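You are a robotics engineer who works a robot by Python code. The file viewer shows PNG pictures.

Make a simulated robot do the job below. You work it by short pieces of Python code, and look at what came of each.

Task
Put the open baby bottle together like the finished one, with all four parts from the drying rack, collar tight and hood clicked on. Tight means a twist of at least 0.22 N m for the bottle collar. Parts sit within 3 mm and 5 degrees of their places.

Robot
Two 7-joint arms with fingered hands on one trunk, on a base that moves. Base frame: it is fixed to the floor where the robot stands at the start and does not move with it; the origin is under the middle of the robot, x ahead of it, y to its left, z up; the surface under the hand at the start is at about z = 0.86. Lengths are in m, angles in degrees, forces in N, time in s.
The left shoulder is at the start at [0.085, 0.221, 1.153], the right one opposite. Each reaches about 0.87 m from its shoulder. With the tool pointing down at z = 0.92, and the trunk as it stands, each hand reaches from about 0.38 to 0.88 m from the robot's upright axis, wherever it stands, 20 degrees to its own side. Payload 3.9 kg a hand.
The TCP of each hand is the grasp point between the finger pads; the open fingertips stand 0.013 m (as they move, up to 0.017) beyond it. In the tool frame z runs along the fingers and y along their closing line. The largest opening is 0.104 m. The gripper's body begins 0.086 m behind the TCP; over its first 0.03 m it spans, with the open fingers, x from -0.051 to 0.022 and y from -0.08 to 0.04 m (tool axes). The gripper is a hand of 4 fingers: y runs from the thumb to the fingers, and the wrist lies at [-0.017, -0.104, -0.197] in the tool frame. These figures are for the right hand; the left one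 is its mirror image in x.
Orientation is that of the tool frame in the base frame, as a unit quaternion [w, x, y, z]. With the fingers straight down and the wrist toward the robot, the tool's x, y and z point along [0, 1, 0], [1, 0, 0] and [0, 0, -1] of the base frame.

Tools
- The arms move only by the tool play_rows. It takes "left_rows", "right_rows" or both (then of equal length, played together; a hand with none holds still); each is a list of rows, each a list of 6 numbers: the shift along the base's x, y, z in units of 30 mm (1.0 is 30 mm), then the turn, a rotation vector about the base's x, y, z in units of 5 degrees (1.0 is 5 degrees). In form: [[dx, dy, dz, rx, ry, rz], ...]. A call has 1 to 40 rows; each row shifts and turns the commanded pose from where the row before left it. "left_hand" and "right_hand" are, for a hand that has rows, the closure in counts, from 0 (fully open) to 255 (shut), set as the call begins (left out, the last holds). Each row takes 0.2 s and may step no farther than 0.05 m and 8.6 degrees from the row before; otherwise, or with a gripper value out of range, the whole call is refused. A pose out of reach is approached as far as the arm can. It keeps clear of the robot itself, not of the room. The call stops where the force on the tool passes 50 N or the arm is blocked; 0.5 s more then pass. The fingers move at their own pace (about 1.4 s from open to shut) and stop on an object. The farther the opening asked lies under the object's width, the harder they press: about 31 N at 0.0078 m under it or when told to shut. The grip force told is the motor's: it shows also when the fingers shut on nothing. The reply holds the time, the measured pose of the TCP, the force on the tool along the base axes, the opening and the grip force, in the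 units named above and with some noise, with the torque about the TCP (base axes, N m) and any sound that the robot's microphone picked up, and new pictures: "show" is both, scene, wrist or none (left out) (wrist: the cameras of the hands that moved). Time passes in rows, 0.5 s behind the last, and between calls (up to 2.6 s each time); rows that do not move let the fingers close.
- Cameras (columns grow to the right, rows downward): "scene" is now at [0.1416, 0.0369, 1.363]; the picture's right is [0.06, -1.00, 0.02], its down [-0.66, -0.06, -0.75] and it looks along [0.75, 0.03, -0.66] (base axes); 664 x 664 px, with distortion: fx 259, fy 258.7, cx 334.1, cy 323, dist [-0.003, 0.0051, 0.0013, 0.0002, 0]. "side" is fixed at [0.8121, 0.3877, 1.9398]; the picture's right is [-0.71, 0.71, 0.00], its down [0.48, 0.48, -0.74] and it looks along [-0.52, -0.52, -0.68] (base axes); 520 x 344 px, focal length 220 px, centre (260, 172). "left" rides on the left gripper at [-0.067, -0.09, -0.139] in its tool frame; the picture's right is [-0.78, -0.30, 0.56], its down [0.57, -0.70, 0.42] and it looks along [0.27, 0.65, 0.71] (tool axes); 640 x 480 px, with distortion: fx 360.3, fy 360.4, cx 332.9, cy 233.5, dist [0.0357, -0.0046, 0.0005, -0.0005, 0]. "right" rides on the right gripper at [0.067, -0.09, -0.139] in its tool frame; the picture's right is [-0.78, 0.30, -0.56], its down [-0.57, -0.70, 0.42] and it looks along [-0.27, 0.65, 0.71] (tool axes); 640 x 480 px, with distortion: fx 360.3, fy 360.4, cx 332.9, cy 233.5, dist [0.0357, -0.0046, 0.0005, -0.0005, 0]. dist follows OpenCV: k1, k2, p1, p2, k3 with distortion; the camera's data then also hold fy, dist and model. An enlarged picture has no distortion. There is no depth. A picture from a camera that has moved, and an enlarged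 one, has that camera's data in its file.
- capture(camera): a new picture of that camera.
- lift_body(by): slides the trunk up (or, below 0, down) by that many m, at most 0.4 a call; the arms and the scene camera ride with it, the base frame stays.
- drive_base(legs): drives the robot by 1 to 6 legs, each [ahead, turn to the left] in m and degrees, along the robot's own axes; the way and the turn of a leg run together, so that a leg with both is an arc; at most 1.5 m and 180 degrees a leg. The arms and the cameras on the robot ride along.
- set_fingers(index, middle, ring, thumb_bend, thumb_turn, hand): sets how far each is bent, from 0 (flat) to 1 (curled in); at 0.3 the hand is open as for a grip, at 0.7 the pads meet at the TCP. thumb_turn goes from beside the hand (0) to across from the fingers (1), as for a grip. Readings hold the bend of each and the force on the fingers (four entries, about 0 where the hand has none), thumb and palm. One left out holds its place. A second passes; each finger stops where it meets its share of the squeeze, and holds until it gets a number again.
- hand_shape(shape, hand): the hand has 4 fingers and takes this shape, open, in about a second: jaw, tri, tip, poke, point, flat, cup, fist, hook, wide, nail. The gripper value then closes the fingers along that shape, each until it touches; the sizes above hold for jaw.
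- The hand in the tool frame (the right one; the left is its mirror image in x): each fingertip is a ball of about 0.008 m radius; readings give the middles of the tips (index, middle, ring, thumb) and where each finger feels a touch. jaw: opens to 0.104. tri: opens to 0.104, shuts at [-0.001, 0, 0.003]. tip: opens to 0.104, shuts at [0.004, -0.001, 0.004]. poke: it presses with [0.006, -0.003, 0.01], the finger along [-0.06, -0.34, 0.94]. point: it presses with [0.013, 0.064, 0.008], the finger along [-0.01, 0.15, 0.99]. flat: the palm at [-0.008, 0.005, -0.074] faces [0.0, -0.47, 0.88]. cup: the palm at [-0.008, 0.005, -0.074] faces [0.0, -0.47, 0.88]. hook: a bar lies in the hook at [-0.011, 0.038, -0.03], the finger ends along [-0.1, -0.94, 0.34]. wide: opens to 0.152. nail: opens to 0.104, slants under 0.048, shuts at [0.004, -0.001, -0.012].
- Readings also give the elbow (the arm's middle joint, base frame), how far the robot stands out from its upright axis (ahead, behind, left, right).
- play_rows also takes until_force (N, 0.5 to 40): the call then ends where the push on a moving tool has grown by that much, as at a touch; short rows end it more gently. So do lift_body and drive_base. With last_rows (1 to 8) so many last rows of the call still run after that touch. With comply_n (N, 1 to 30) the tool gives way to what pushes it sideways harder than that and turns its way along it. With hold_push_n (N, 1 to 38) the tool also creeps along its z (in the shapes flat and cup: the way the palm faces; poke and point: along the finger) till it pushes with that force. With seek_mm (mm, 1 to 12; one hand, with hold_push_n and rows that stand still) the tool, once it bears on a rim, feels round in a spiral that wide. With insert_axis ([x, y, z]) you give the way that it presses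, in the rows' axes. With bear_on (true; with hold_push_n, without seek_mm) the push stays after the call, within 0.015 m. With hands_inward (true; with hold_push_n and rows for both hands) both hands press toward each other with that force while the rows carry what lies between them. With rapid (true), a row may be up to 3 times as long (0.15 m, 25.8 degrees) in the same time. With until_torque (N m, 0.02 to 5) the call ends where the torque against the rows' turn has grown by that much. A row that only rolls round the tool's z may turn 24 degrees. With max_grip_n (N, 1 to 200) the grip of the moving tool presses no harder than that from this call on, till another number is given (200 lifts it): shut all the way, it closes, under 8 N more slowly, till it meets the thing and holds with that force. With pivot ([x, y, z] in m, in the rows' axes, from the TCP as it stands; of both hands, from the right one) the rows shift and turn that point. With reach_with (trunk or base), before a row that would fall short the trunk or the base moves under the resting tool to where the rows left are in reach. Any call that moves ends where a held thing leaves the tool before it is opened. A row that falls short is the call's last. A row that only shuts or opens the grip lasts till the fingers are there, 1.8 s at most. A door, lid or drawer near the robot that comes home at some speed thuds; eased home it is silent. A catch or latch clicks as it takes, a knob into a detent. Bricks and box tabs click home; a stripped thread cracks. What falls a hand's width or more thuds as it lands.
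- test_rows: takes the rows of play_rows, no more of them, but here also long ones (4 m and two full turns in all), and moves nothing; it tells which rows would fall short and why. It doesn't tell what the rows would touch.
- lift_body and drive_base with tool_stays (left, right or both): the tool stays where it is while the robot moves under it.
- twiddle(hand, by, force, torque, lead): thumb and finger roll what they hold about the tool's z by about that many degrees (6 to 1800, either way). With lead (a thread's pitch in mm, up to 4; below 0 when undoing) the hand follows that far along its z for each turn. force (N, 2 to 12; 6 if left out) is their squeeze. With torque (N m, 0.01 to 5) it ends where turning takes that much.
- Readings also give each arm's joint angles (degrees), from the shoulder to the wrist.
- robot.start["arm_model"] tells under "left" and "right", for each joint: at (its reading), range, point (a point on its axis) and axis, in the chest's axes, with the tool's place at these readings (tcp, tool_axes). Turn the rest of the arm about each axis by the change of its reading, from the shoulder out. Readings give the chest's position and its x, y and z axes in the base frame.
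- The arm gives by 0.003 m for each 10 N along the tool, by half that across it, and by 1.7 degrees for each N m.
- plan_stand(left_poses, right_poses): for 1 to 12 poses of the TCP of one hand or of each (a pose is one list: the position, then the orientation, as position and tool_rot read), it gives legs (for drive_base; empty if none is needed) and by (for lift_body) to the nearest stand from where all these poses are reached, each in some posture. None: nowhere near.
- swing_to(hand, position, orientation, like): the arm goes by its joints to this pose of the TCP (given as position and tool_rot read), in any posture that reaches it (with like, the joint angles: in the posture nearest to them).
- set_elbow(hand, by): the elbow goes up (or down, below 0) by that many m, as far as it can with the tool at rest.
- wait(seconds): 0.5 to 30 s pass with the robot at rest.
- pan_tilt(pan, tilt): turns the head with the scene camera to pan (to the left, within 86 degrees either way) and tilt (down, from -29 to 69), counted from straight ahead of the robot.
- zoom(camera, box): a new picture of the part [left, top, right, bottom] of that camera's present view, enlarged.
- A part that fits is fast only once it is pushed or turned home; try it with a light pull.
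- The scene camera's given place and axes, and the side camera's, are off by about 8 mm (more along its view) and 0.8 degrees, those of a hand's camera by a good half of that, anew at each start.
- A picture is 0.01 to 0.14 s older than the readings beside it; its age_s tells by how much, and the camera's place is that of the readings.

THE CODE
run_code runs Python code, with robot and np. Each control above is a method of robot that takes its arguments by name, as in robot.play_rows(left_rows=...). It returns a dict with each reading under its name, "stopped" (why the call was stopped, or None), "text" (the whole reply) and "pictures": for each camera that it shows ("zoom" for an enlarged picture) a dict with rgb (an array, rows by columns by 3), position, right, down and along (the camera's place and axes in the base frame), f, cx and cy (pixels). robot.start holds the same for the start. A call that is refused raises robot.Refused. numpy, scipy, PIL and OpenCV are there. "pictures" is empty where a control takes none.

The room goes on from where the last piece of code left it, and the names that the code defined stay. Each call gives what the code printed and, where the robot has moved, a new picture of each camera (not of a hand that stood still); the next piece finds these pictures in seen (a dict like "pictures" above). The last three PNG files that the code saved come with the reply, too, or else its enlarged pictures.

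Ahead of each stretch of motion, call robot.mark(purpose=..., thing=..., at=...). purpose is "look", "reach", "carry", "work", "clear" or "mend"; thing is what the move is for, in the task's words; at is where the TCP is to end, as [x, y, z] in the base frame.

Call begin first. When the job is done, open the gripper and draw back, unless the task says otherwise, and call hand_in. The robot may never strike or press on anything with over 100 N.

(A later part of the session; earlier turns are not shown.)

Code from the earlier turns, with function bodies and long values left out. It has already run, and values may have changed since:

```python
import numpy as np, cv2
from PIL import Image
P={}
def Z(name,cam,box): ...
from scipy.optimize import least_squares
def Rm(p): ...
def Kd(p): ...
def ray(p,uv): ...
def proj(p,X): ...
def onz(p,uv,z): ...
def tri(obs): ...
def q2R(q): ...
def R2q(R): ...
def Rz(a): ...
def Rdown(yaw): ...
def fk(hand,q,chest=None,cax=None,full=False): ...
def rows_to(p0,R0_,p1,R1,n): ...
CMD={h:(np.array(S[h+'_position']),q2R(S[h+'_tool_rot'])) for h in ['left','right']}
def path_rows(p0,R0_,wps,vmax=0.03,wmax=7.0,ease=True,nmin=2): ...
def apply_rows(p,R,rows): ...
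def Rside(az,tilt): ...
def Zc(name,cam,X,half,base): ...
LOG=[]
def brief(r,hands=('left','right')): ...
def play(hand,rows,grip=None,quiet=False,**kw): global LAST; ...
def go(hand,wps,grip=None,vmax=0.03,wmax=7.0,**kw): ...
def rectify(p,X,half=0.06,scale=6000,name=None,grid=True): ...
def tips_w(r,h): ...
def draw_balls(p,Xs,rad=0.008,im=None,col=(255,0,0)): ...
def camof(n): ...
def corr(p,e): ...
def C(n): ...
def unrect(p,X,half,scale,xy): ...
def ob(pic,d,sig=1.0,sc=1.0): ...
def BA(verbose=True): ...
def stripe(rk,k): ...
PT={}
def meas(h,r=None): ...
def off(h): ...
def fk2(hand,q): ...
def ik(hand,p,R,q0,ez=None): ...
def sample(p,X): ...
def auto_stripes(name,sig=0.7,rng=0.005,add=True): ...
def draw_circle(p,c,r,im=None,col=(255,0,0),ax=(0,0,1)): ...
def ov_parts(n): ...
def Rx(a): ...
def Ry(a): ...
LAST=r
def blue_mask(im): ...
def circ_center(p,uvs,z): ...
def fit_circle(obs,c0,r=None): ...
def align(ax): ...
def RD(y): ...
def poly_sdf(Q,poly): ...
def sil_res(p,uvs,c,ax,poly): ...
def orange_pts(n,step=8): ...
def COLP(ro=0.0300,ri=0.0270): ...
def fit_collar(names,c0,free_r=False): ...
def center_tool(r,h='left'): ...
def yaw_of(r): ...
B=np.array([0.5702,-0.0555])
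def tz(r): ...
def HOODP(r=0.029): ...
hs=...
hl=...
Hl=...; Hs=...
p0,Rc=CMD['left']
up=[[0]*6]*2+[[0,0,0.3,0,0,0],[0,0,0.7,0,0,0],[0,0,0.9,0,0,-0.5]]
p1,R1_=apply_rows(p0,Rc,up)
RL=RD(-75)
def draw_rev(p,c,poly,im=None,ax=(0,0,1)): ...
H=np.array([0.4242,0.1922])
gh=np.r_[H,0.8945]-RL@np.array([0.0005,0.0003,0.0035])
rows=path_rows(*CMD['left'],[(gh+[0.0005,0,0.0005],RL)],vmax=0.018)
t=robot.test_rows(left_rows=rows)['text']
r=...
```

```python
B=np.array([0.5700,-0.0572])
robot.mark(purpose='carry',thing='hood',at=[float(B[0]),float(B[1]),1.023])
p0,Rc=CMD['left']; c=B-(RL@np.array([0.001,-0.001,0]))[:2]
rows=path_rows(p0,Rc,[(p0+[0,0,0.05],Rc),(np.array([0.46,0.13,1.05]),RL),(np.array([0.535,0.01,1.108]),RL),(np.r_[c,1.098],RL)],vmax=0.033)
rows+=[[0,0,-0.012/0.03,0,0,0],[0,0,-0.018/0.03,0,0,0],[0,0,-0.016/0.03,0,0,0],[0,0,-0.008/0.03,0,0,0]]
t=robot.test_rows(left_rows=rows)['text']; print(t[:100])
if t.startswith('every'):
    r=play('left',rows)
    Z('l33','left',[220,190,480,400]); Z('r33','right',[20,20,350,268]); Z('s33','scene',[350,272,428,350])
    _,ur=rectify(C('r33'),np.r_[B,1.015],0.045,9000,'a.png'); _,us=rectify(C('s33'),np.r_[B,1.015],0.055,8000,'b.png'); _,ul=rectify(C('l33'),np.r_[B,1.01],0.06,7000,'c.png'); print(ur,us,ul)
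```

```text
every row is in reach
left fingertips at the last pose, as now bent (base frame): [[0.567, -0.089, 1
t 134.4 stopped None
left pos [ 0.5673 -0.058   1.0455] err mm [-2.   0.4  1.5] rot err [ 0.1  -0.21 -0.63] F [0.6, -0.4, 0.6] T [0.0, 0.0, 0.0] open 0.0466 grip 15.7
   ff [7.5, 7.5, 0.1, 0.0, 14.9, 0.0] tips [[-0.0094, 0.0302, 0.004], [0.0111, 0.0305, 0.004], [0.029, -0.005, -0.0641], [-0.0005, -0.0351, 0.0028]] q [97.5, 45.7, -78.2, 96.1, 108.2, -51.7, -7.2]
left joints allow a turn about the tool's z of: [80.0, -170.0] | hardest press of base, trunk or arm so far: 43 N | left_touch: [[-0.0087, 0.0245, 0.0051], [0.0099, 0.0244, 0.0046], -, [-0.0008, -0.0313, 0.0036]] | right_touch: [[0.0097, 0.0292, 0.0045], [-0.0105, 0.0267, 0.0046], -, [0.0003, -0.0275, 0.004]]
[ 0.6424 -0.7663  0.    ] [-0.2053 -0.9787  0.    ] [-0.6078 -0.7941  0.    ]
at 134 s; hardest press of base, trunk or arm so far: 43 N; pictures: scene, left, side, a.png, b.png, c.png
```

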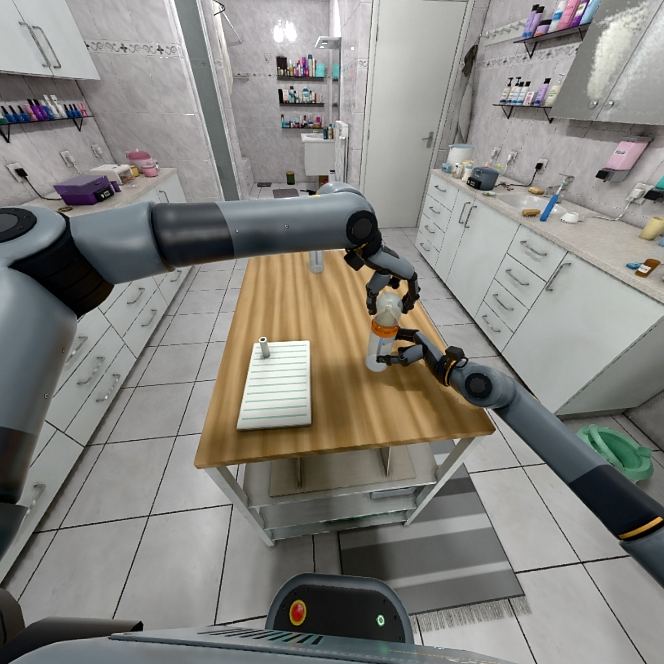

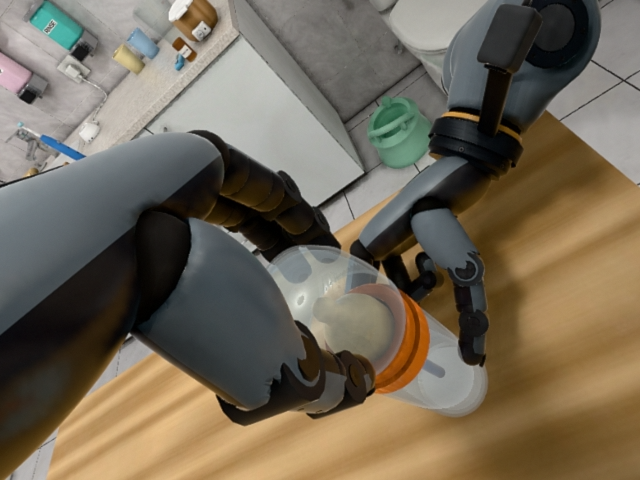

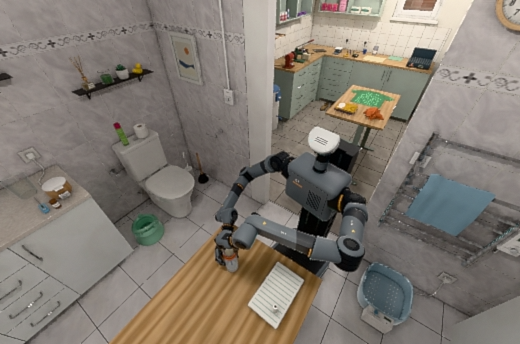

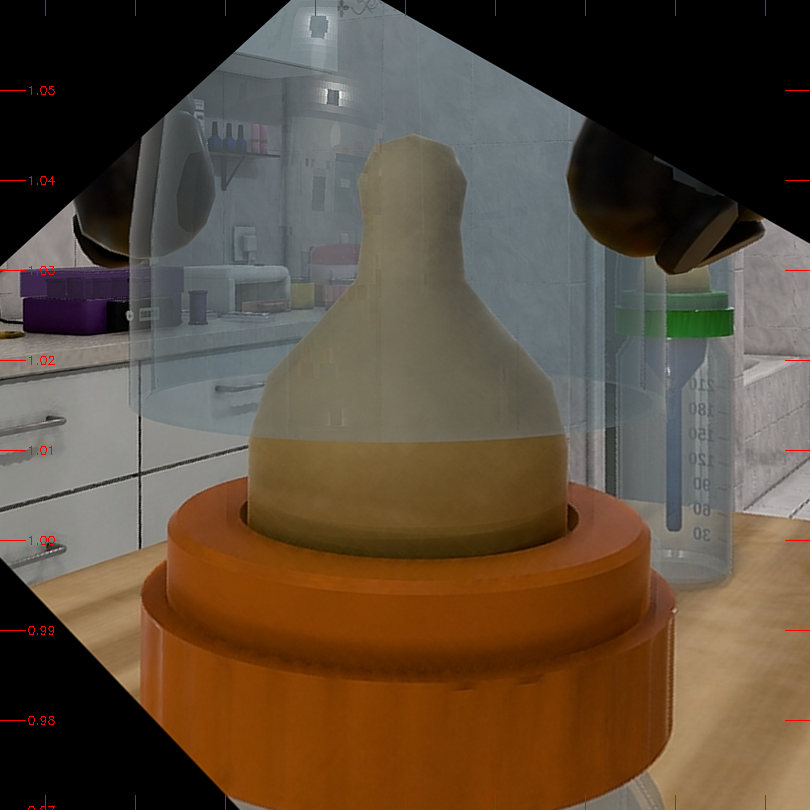

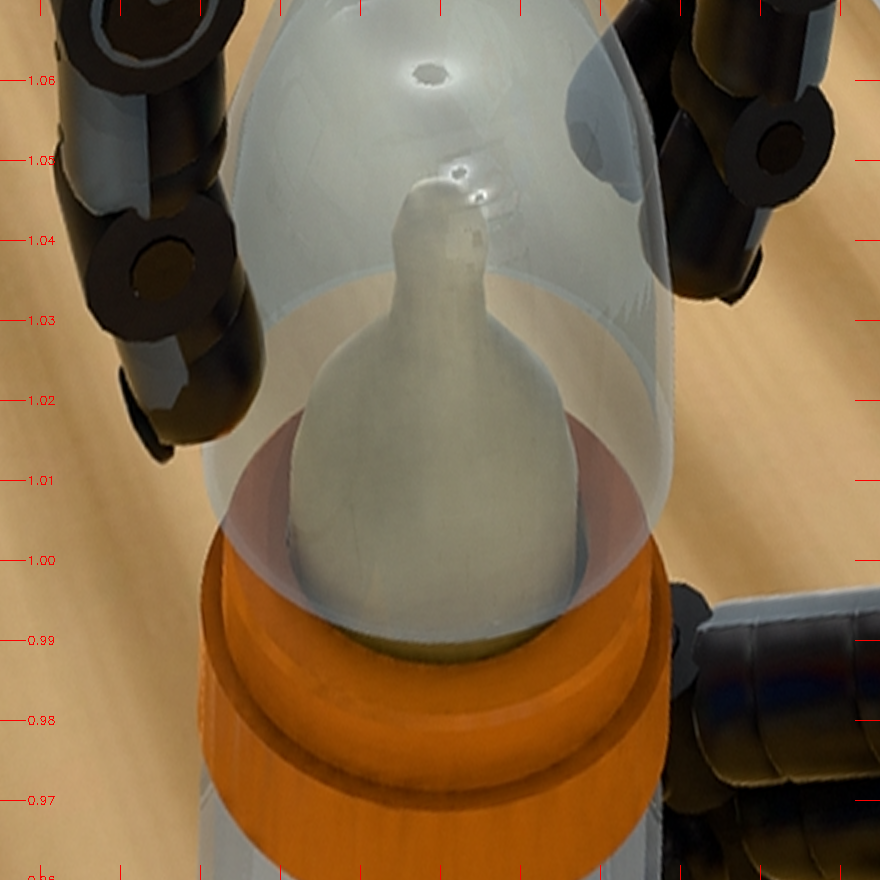

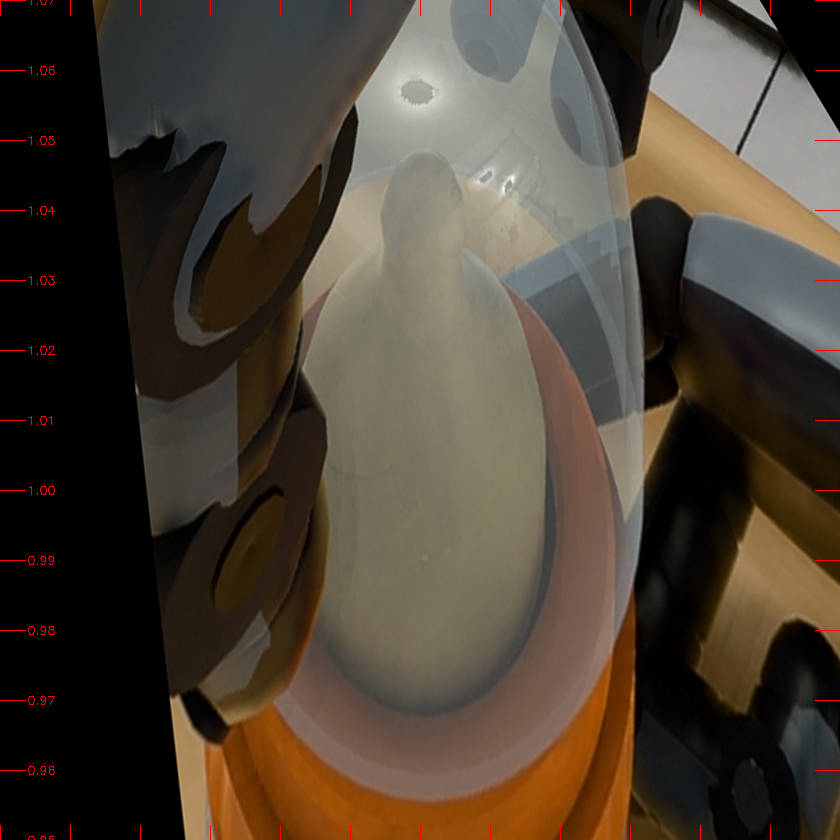

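```python
rows=[[0.0022/0.03,-0.0006/0.03,-0.003/0.03,1.0/5,1.0/5,0]]+[[0,0,-0.004/0.03,0,0,0]]*2+[[0,0,-0.002/0.03,0,0,0]]*7
r=play('left',rows,until_force=5); brief(r,('right',))
Z('r34','right',[60,60,350,278]); Z('s34','scene',[350,272,428,350])
rectify(C('r34'),np.r_[B,1.005],0.045,9000,'a.png'); rectify(C('s34'),np.r_[B,1.01],0.055,8000,'b.png');
```

```text
t 137.1 stopped stopped in row 10 (left hand): the force on the tool changed by as much as was asked; the commanded pose now lies on the row's line, as far along as the tool got
left pos [ 0.5699 -0.0601  1.0238] err mm [-1.6 -1.1  4.8] rot err [ 0.27 -0.47 -0.64] F [-0.7, 0.1, 0.6] T [0.03, 0.02, 0.02] open 0.0466 grip 16.2
   ff [7.5, 8.1, 0.1, 0.1, 15.9, 0.0] tips [[-0.009, 0.0286, 0.0036], [0.0111, 0.0305, 0.004], [0.029, -0.005, -0.0641], [-0.0003, -0.0347, 0.004]] q [96.1, 44.1, -79.2, 94.9, 106.9, -51.8, -7.4]
left joints allow a turn about the tool's z of: [80.0, -170.0] | heard: snap | hardest press of base, trunk or arm so far: 43 N | stopped in row 10 (left hand): the force on the tool changed by as much as was asked; the commanded pose now lies on the row's line, as far along as the tool got | left_touch: [[-0.0075, 0.0252, 0.0049], [0.0106, 0.0247, 0.0043], -, [0.001, -0.0306, 0.0048]] | right_touch: [[0.0102, 0.0286, 0.0042], [-0.0114, 0.0277, 0.0054], -, [0.0007, -0.028, 0.0037]]
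t 137.1 stopped stopped in row 10 (left hand): the force on the tool changed by as much as was asked; the commanded pose now lies on the row's line, as far along as the tool got
right pos [ 0.5693 -0.0617  0.9196] err mm [ 0.8 -1.1 -0.9] rot err [ 0.38 -0.26 -0.25] F [0.8, 0.2, 1.0] T [-0.03, 0.03, -0.01] open 0.0457 grip 22.0
   ff [11.0, 10.4, 0.0, 0.1, 20.4, 0.1] tips [[0.0099, 0.0344, 0.004], [-0.011, 0.0315, 0.0038], [-0.0301, -0.004, -0.0643], [-0.0002, -0.0344, 0.0037]] q [8.2, 46.2, -20.8, 102.6, -97.4, 23.2, -141.7]
left joints allow a turn about the tool's z of: [80.0, -170.0] | heard: snap | hardest press of base, trunk or arm so far: 43 N | stopped in row 10 (left hand): the force on the tool changed by as much as was asked; the commanded pose now lies on the row's line, as far along as the tool got | left_touch: [[-0.0075, 0.0252, 0.0049], [0.0106, 0.0247, 0.0043], -, [0.001, -0.0306, 0.0048]] | right_touch: [[0.0102, 0.0286, 0.0042], [-0.0114, 0.0277, 0.0054], -, [0.0007, -0.028, 0.0037]]
at 137 s; hardest press of base, trunk or arm so far: 43 N; pictures: scene, left, side, a.png, b.png
```

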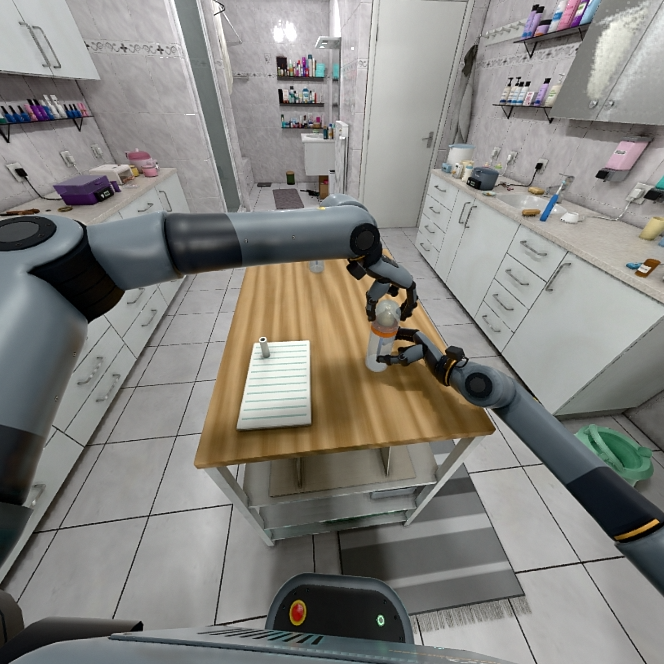

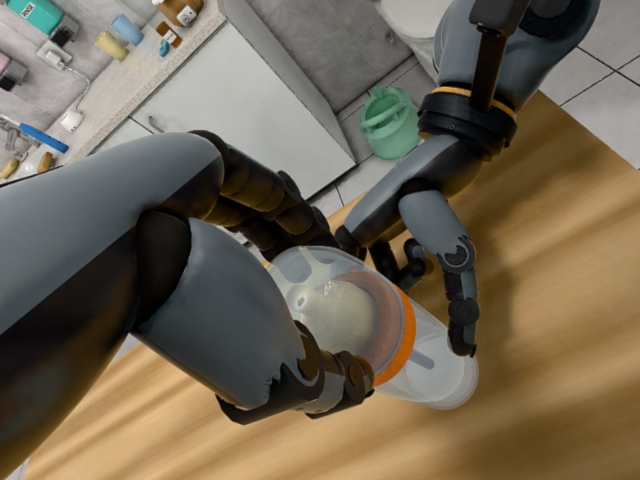

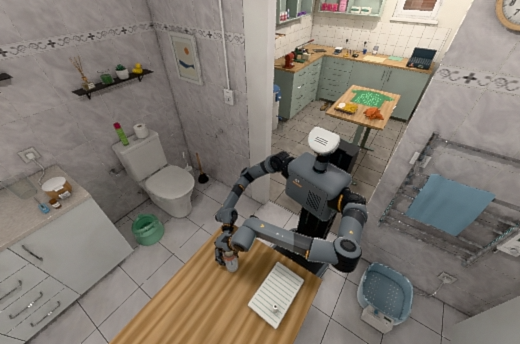

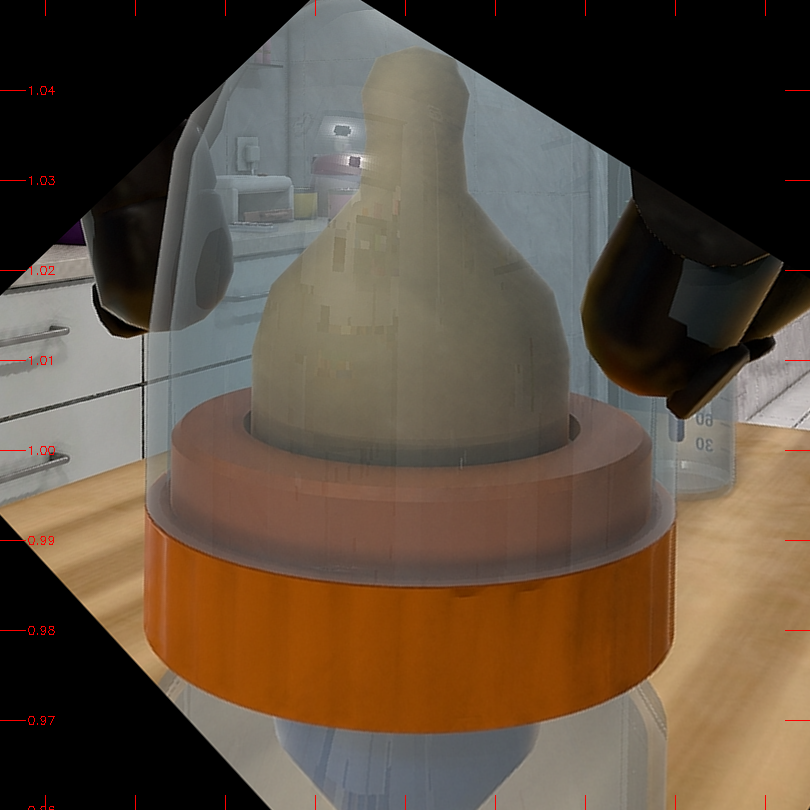

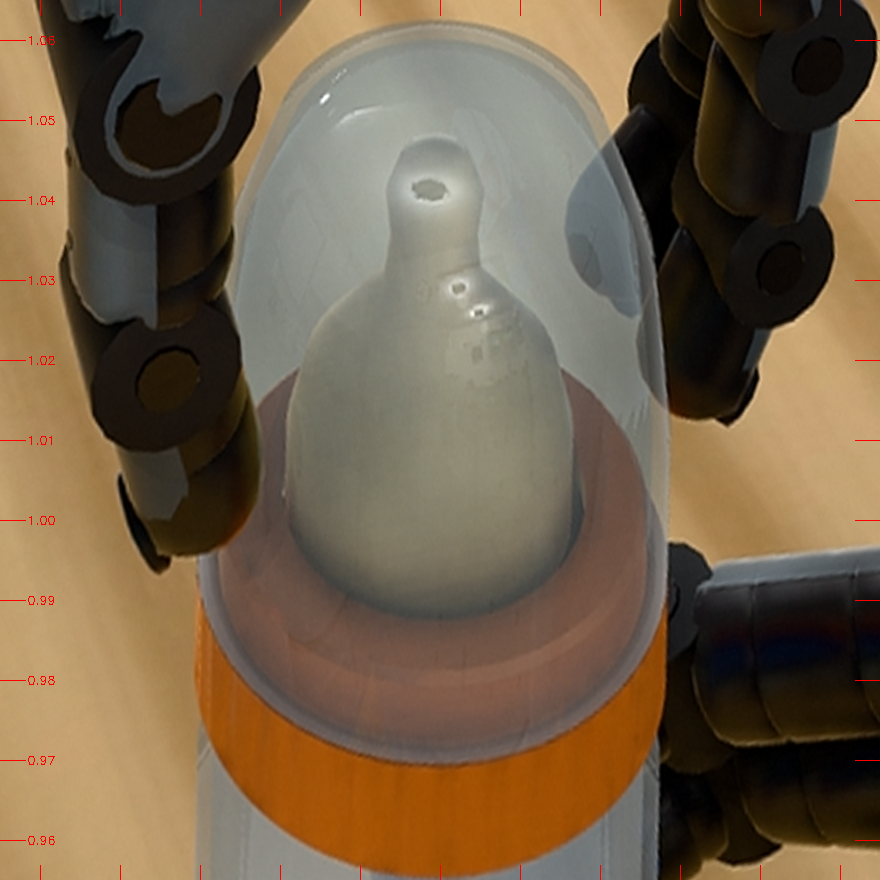

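```python
robot.mark(purpose='work',thing='hood',at=[float(B[0]),float(B[1]),1.024])
CMD['left']=meas('left')
r=play('left',[[0,0,0.0006/0.03,0,0,0]]*4+[[0]*6]*2,until_force=2.5); brief(r,('right',)); print(r.get('left_mean force'),r.get('right_mean force'))
Z('r35','right',[60,60,350,278]); rectify(C('r35'),np.r_[B,1.005],0.045,9000,'a.png');
```

```text
t 138.8 stopped stopped in row 6 (left hand): the force on the tool changed by as much as was asked; the commanded pose now lies on the row's line, as far along as the tool got
left pos [ 0.57   -0.059   1.0243] err mm [ 0.1  1.1 -1.9] rot err [0. 0. 0.] F [-1.0, 0.0, -0.9] T [-0.01, 0.02, 0.0] open 0.0463 grip 15.9
   ff [7.5, 8.2, 0.1, 0.0, 15.4, 0.1] tips [[-0.009, 0.0286, 0.0036], [0.0111, 0.0305, 0.004], [0.029, -0.005, -0.0641], [-0.0003, -0.0347, 0.004]] q [96.1, 44.1, -79.0, 94.9, 107.0, -51.9, -7.4]
left joints allow a turn about the tool's z of: [80.0, -170.0] | hardest press of base, trunk or arm so far: 43 N | stopped in row 6 (left hand): the force on the tool changed by as much as was asked; the commanded pose now lies on the row's line, as far along as the tool got | left_touch: [[-0.0073, 0.0255, 0.0052], [0.0099, 0.0252, 0.0041], -, [0.0012, -0.0297, 0.0039]] | right_touch: [[0.0096, 0.029, 0.0033], [-0.0117, 0.0267, 0.0051], -, [0.0006, -0.0283, 0.0044]]
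t 138.8 stopped stopped in row 6 (left hand): the force on the tool changed by as much as was asked; the commanded pose now lies on the row's line, as far along as the tool got
right pos [ 0.5696 -0.0621  0.9201] err mm [ 1.1 -1.5 -0.4] rot err [ 0.38 -0.26 -0.25] F [0.9, -0.5, -0.1] T [-0.06, 0.05, -0.02] open 0.0457 grip 21.6
   ff [10.6, 10.7, 0.0, 0.0, 20.5, 0.0] tips [[0.0099, 0.0344, 0.004], [-0.011, 0.0315, 0.0038], [-0.0301, -0.004, -0.0643], [0.0001, -0.033, 0.0035]] q [7.7, 45.1, -19.7, 102.6, -98.1, 24.4, -142.0]
left joints allow a turn about the tool's z of: [80.0, -170.0] | hardest press of base, trunk or arm so far: 43 N | stopped in row 6 (left hand): the force on the tool changed by as much as was asked; the commanded pose now lies on the row's line, as far along as the tool got | left_touch: [[-0.0073, 0.0255, 0.0052], [0.0099, 0.0252, 0.0041], -, [0.0012, -0.0297, 0.0039]] | right_touch: [[0.0096, 0.029, 0.0033], [-0.0117, 0.0267, 0.0051], -, [0.0006, -0.0283, 0.0044]]
[-0.86, 0.25, -2.77] [1.24, 0.13, 1.44]
at 139 s; hardest press of base, trunk or arm so far: 43 N; pictures: scene, side, a.png
```

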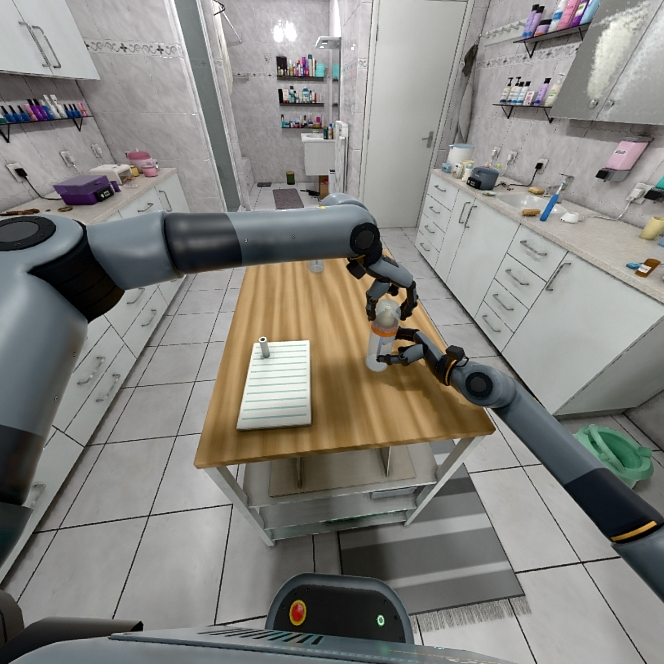

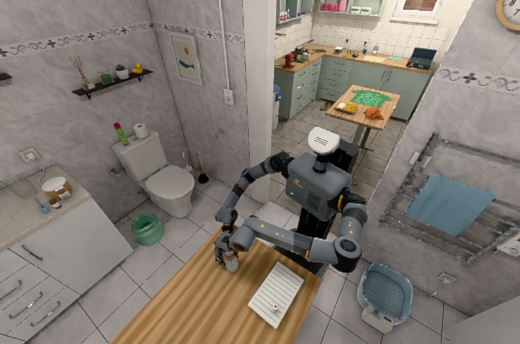

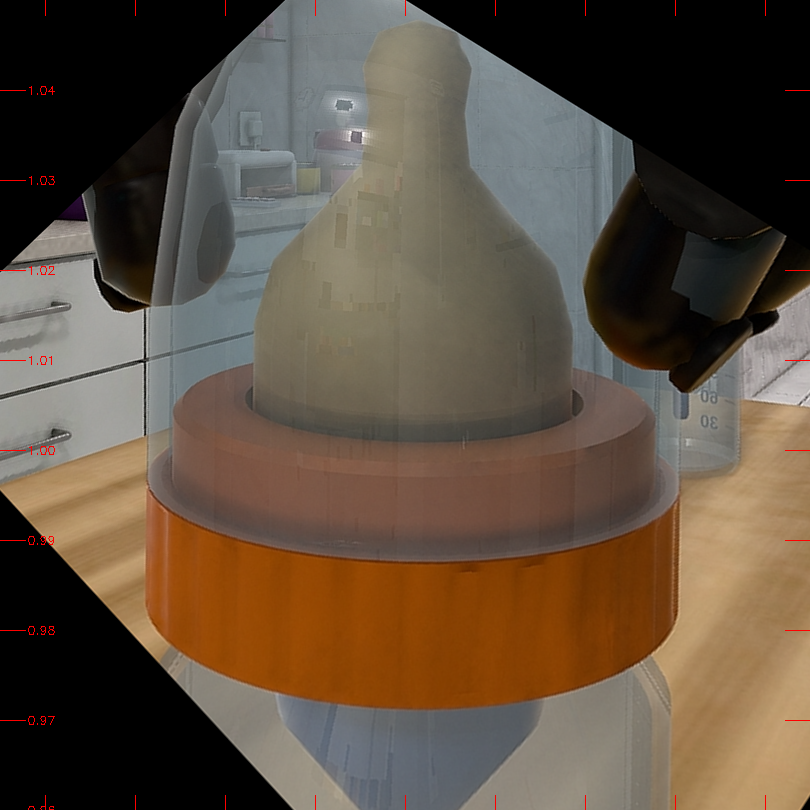

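```python
r=play('left',[[0,0,-0.0008/0.03,0,0,0]]*4,until_force=3.5); 
robot.mark(purpose='clear',thing='baby bottle',at=[0.55,-0.16,1.01])
r=play('right',[[0]*6],grip=20); 
r=play('left',[[0]*6],grip=30); 
CMD['left']=meas('left'); CMD['right']=meas('right')
pl,Rl=CMD['left']; pr,Rr_=CMD['right']
lrows=path_rows(pl,Rl,[(pl+[0,0,0.065],Rl),(pl+[-0.015,0.05,0.11],Rl),(np.array([0.53,0.12,1.16]),Rl)],vmax=0.028)
rrows=path_rows(pr,Rr_,[(pr-0.07*Rr_[:,2],Rr_),(pr-0.12*Rr_[:,2]+[0,0,0.05],Rr_)],vmax=0.018)
n=max(len(lrows),len(rrows)); lrows+= [[0]*6]*(n-len(lrows)); rrows+=[[0]*6]*(n-len(rrows))
t=robot.test_rows(left_rows=lrows,right_rows=rrows)['text']; print(n,t[:200])
if t.startswith('every'):
    robot.mark(purpose='clear',thing='baby bottle',at=[0.53,0.12,1.16])
    r=robot.play_rows(left_rows=lrows,right_rows=rrows,left_hand=0,right_hand=0); LAST=r
    CMD['left']=apply_rows(pl,Rl,lrows); CMD['right']=apply_rows(pr,Rr_,rrows); brief(r)
```

```text
t 140.4 stopped stopped in row 4 (left hand): the force on the tool changed by as much as was asked; the commanded pose now lies on the row's line, as far along as the tool got
left pos [ 0.5695 -0.0581  1.0237] err mm [-0.4  2.   0.7] rot err [ 0.01 -0.11 -0.  ] F [0.6, 0.1, 0.7] T [-0.02, 0.0, 0.03] open 0.0463 grip 16.2
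   ff [7.6, 8.5, 0.0, 0.0, 15.5, 0.0] tips [[-0.0084, 0.0294, 0.0038], [0.0111, 0.0305, 0.004], [0.029, -0.005, -0.0641], [-0.0003, -0.0347, 0.004]] q [96.1, 44.3, -79.0, 95.2, 106.8, -51.8, -7.2]
left joints allow a turn about the tool's z of: [80.0, -170.0] | hardest press of base, trunk or arm so far: 43 N | stopped in row 4 (left hand): the force on the tool changed by as much as was asked; the commanded pose now lies on the row's line, as far along as the tool got | left_touch: [[-0.0078, 0.0245, 0.0051], [0.0098, 0.0249, 0.0041], -, [0.0008, -0.0297, 0.0047]] | right_touch: [[0.0096, 0.029, 0.0048], [-0.0103, 0.0275, 0.0054], -, [-0.0001, -0.0274, 0.0029]]
t 141.9 stopped None
right pos [ 0.5704 -0.0625  0.9211] err mm [ 1.9 -1.9  0.6] rot err [ 0.3  -0.41 -0.16] F [0.4, 0.7, -1.0] T [0.0, -0.01, -0.02] open 0.0938 grip 0.0
   ff [0.0, 0.1, 0.1, 0.0, 0.0, 0.0] tips [[0.0119, 0.0544, 0.0033], [-0.0109, 0.0551, 0.0037], [-0.0302, -0.0076, -0.0536], [0.0006, -0.0561, 0.0016]] q [7.2, 43.8, -18.6, 102.6, -98.6, 25.4, -142.7]
right joints allow a turn about the tool's z of: [340.0, 0.0] | hardest press of base, trunk or arm so far: 43 N | left_touch: [[-0.0073, 0.0244, 0.0047], [0.01, 0.0251, 0.0036], -, [0.0015, -0.0304, 0.0041]]
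t 143.3 stopped None
left pos [ 0.5694 -0.0582  1.0235] err mm [-0.5  1.9  0.5] rot err [-0.01  0.11 -0.11] F [0.5, 0.7, 0.1] T [0.02, 0.01, 0.01] open 0.0929 grip 0.1
   ff [0.1, 0.0, 0.0, 0.0, 0.1, 0.0] tips [[-0.0125, 0.0538, 0.0045], [0.0111, 0.0544, 0.0036], [0.0303, -0.0068, -0.0541], [0.0005, -0.054, 0.0033]] q [96.0, 44.2, -79.0, 95.1, 106.9, -51.9, -7.4]
left joints allow a turn about the tool's z of: [80.0, -170.0] | hardest press of base, trunk or arm so far: 43 N
12 every row is in reach
left fingertips at the last pose, as now bent (base frame): [[0.533, 0.065, 1.156], [0.555, 0.071, 1.156], [0.559, 0.134, 1.214], [0.518, 0.172, 1.158]]
right fingertips at the l
t 146.8 stopped None
left pos [0.5321 0.1197 1.1592] err mm [ 2.1 -0.3 -0.8] rot err [0. 0. 0.] F [-0.2, -0.1, 0.7] T [-0.02, 0.02, -0.02] open 0.099 grip 0.1
   ff [0.1, 0.0, 0.0, 0.0, 0.0, 0.0] tips [[-0.0121, 0.0567, 0.0024], [0.0112, 0.0601, 0.004], [0.0303, -0.0068, -0.0541], [-0.0006, -0.0609, 0.0005]] q [97.1, 73.6, -64.7, 105.1, 125.0, -71.0, -19.2]
right pos [ 0.5504 -0.1723  1.0165] err mm [ 1.1 -1.1 -0.8] rot err [ 0.06 -0.03  0.18] F [-0.3, -0.5, 0.4] T [0.0, -0.04, -0.02] open 0.1024 grip 0.2
   ff [0.0, 0.0, 0.1, 0.1, 0.0, 0.0] tips [[0.0122, 0.0538, 0.0035], [-0.0107, 0.06, 0.0039], [-0.0302, -0.0076, -0.0536], [-0.0002, -0.0606, 0.0008]] q [-1.3, 54.7, 0.7, 107.8, -79.3, 37.2, -149.7]
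left joints allow a turn about the tool's z of: [80.0, -210.0] | right joints allow a turn about the tool's z of: [360.0, -10.0] | hardest press of base, trunk or arm so far: 43 N
at 147 s; hardest press of base, trunk or arm so far: 43 N; pictures: scene, right, left, side
```

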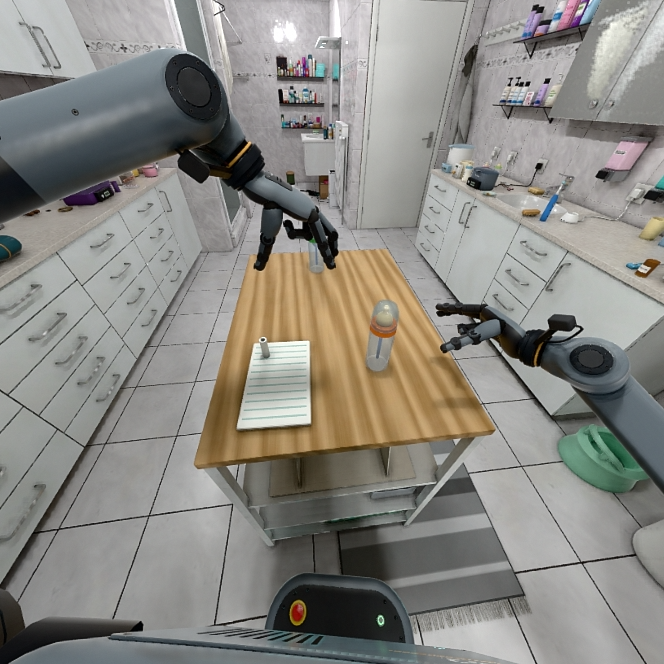

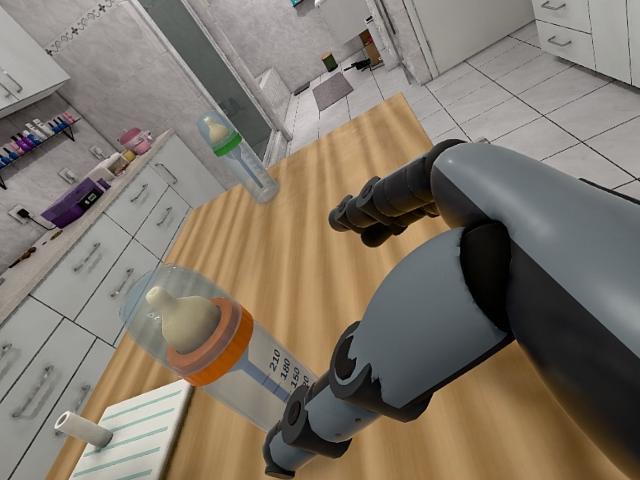

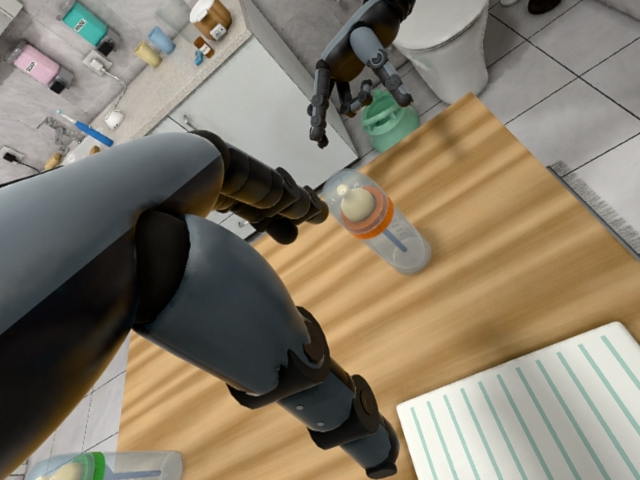

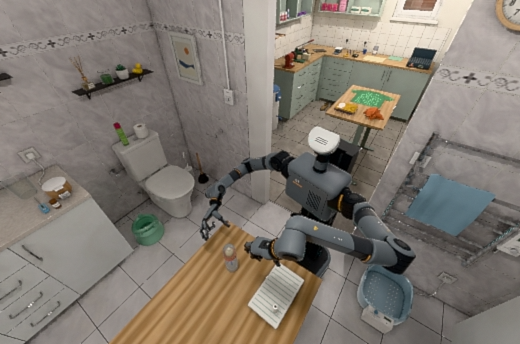

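```python
Z('r36','right',[100,245,340,445]); Z('r36f','right',[165,100,310,210]); Z('s36','scene',[342,292,428,378]); Z('l36','left',[295,160,460,284])
a,_=rectify(C('r36'),np.r_[0.5695,-0.056,0.96],0.11,3600); b,_=rectify(C('r36f'),np.r_[PT['finvent'][:2],0.96],0.11,3600)
Image.fromarray(np.hstack([a,b])).save('a.png'); Image.fromarray(P['s36']['rgb']).save('b.png'); Image.fromarray(P['l36']['rgb']).save('c.png')
print([ (r['t'],l) for r in LOG for l in r['text'].split('\n') if 'heard' in l or 'leant' in l])
```

```text
[(5.1, 'the right forearm leant on something, up to 44 N'), (6.6, 'the right forearm leant on something, up to 34 N'), (137.1, 'heard: snap')]
at 147 s; hardest press of base, trunk or arm so far: 43 N; pictures: a.png, b.png, c.png
```

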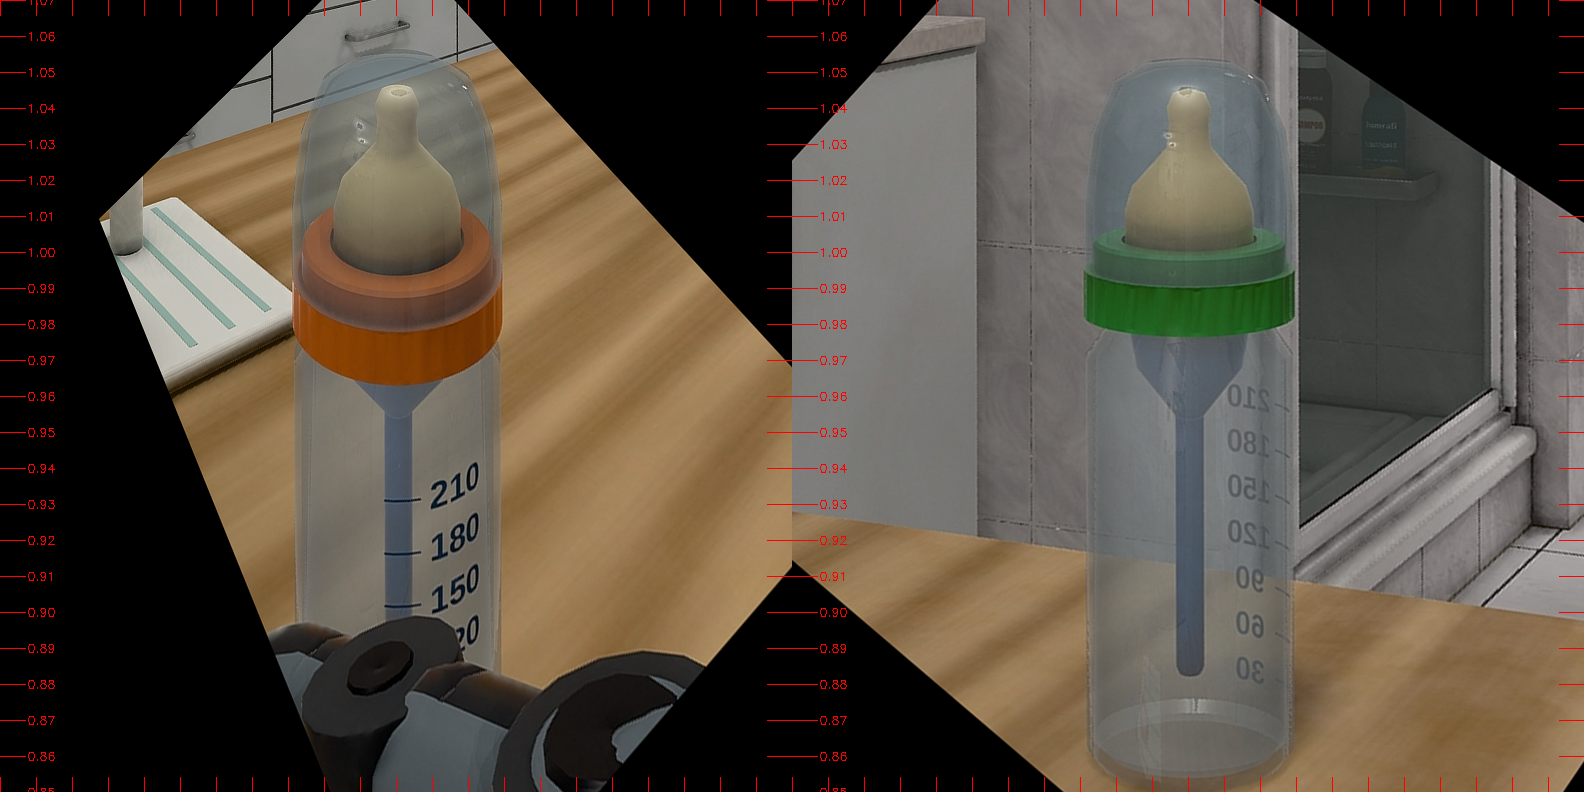

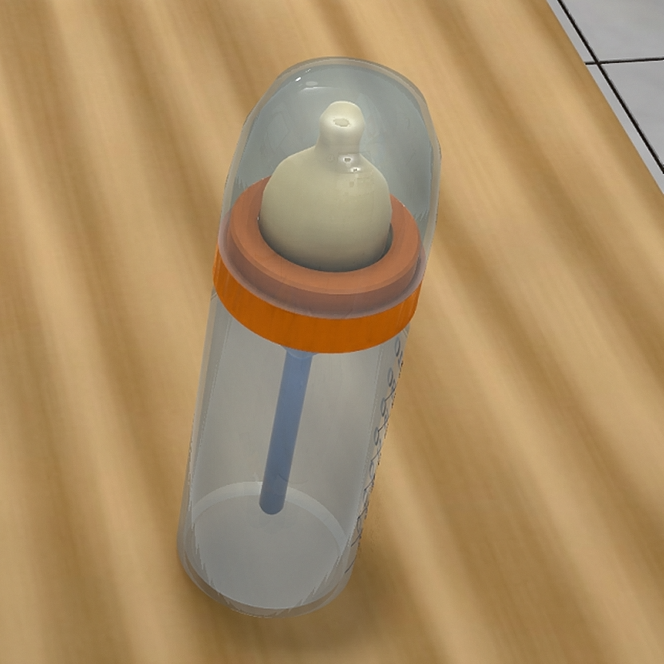

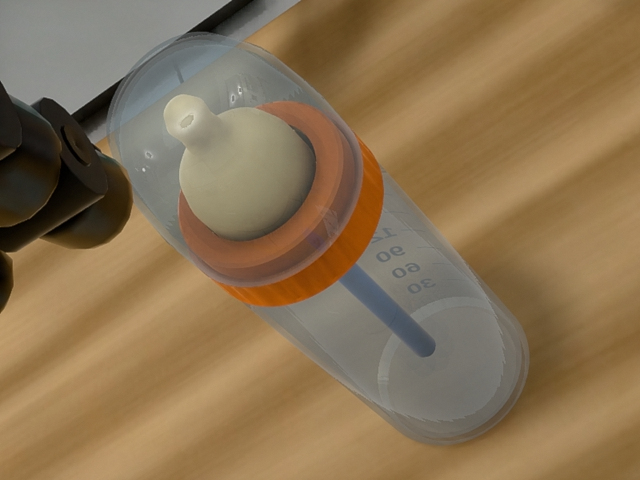

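Request:
hand_in()

```text
Handed in.
```

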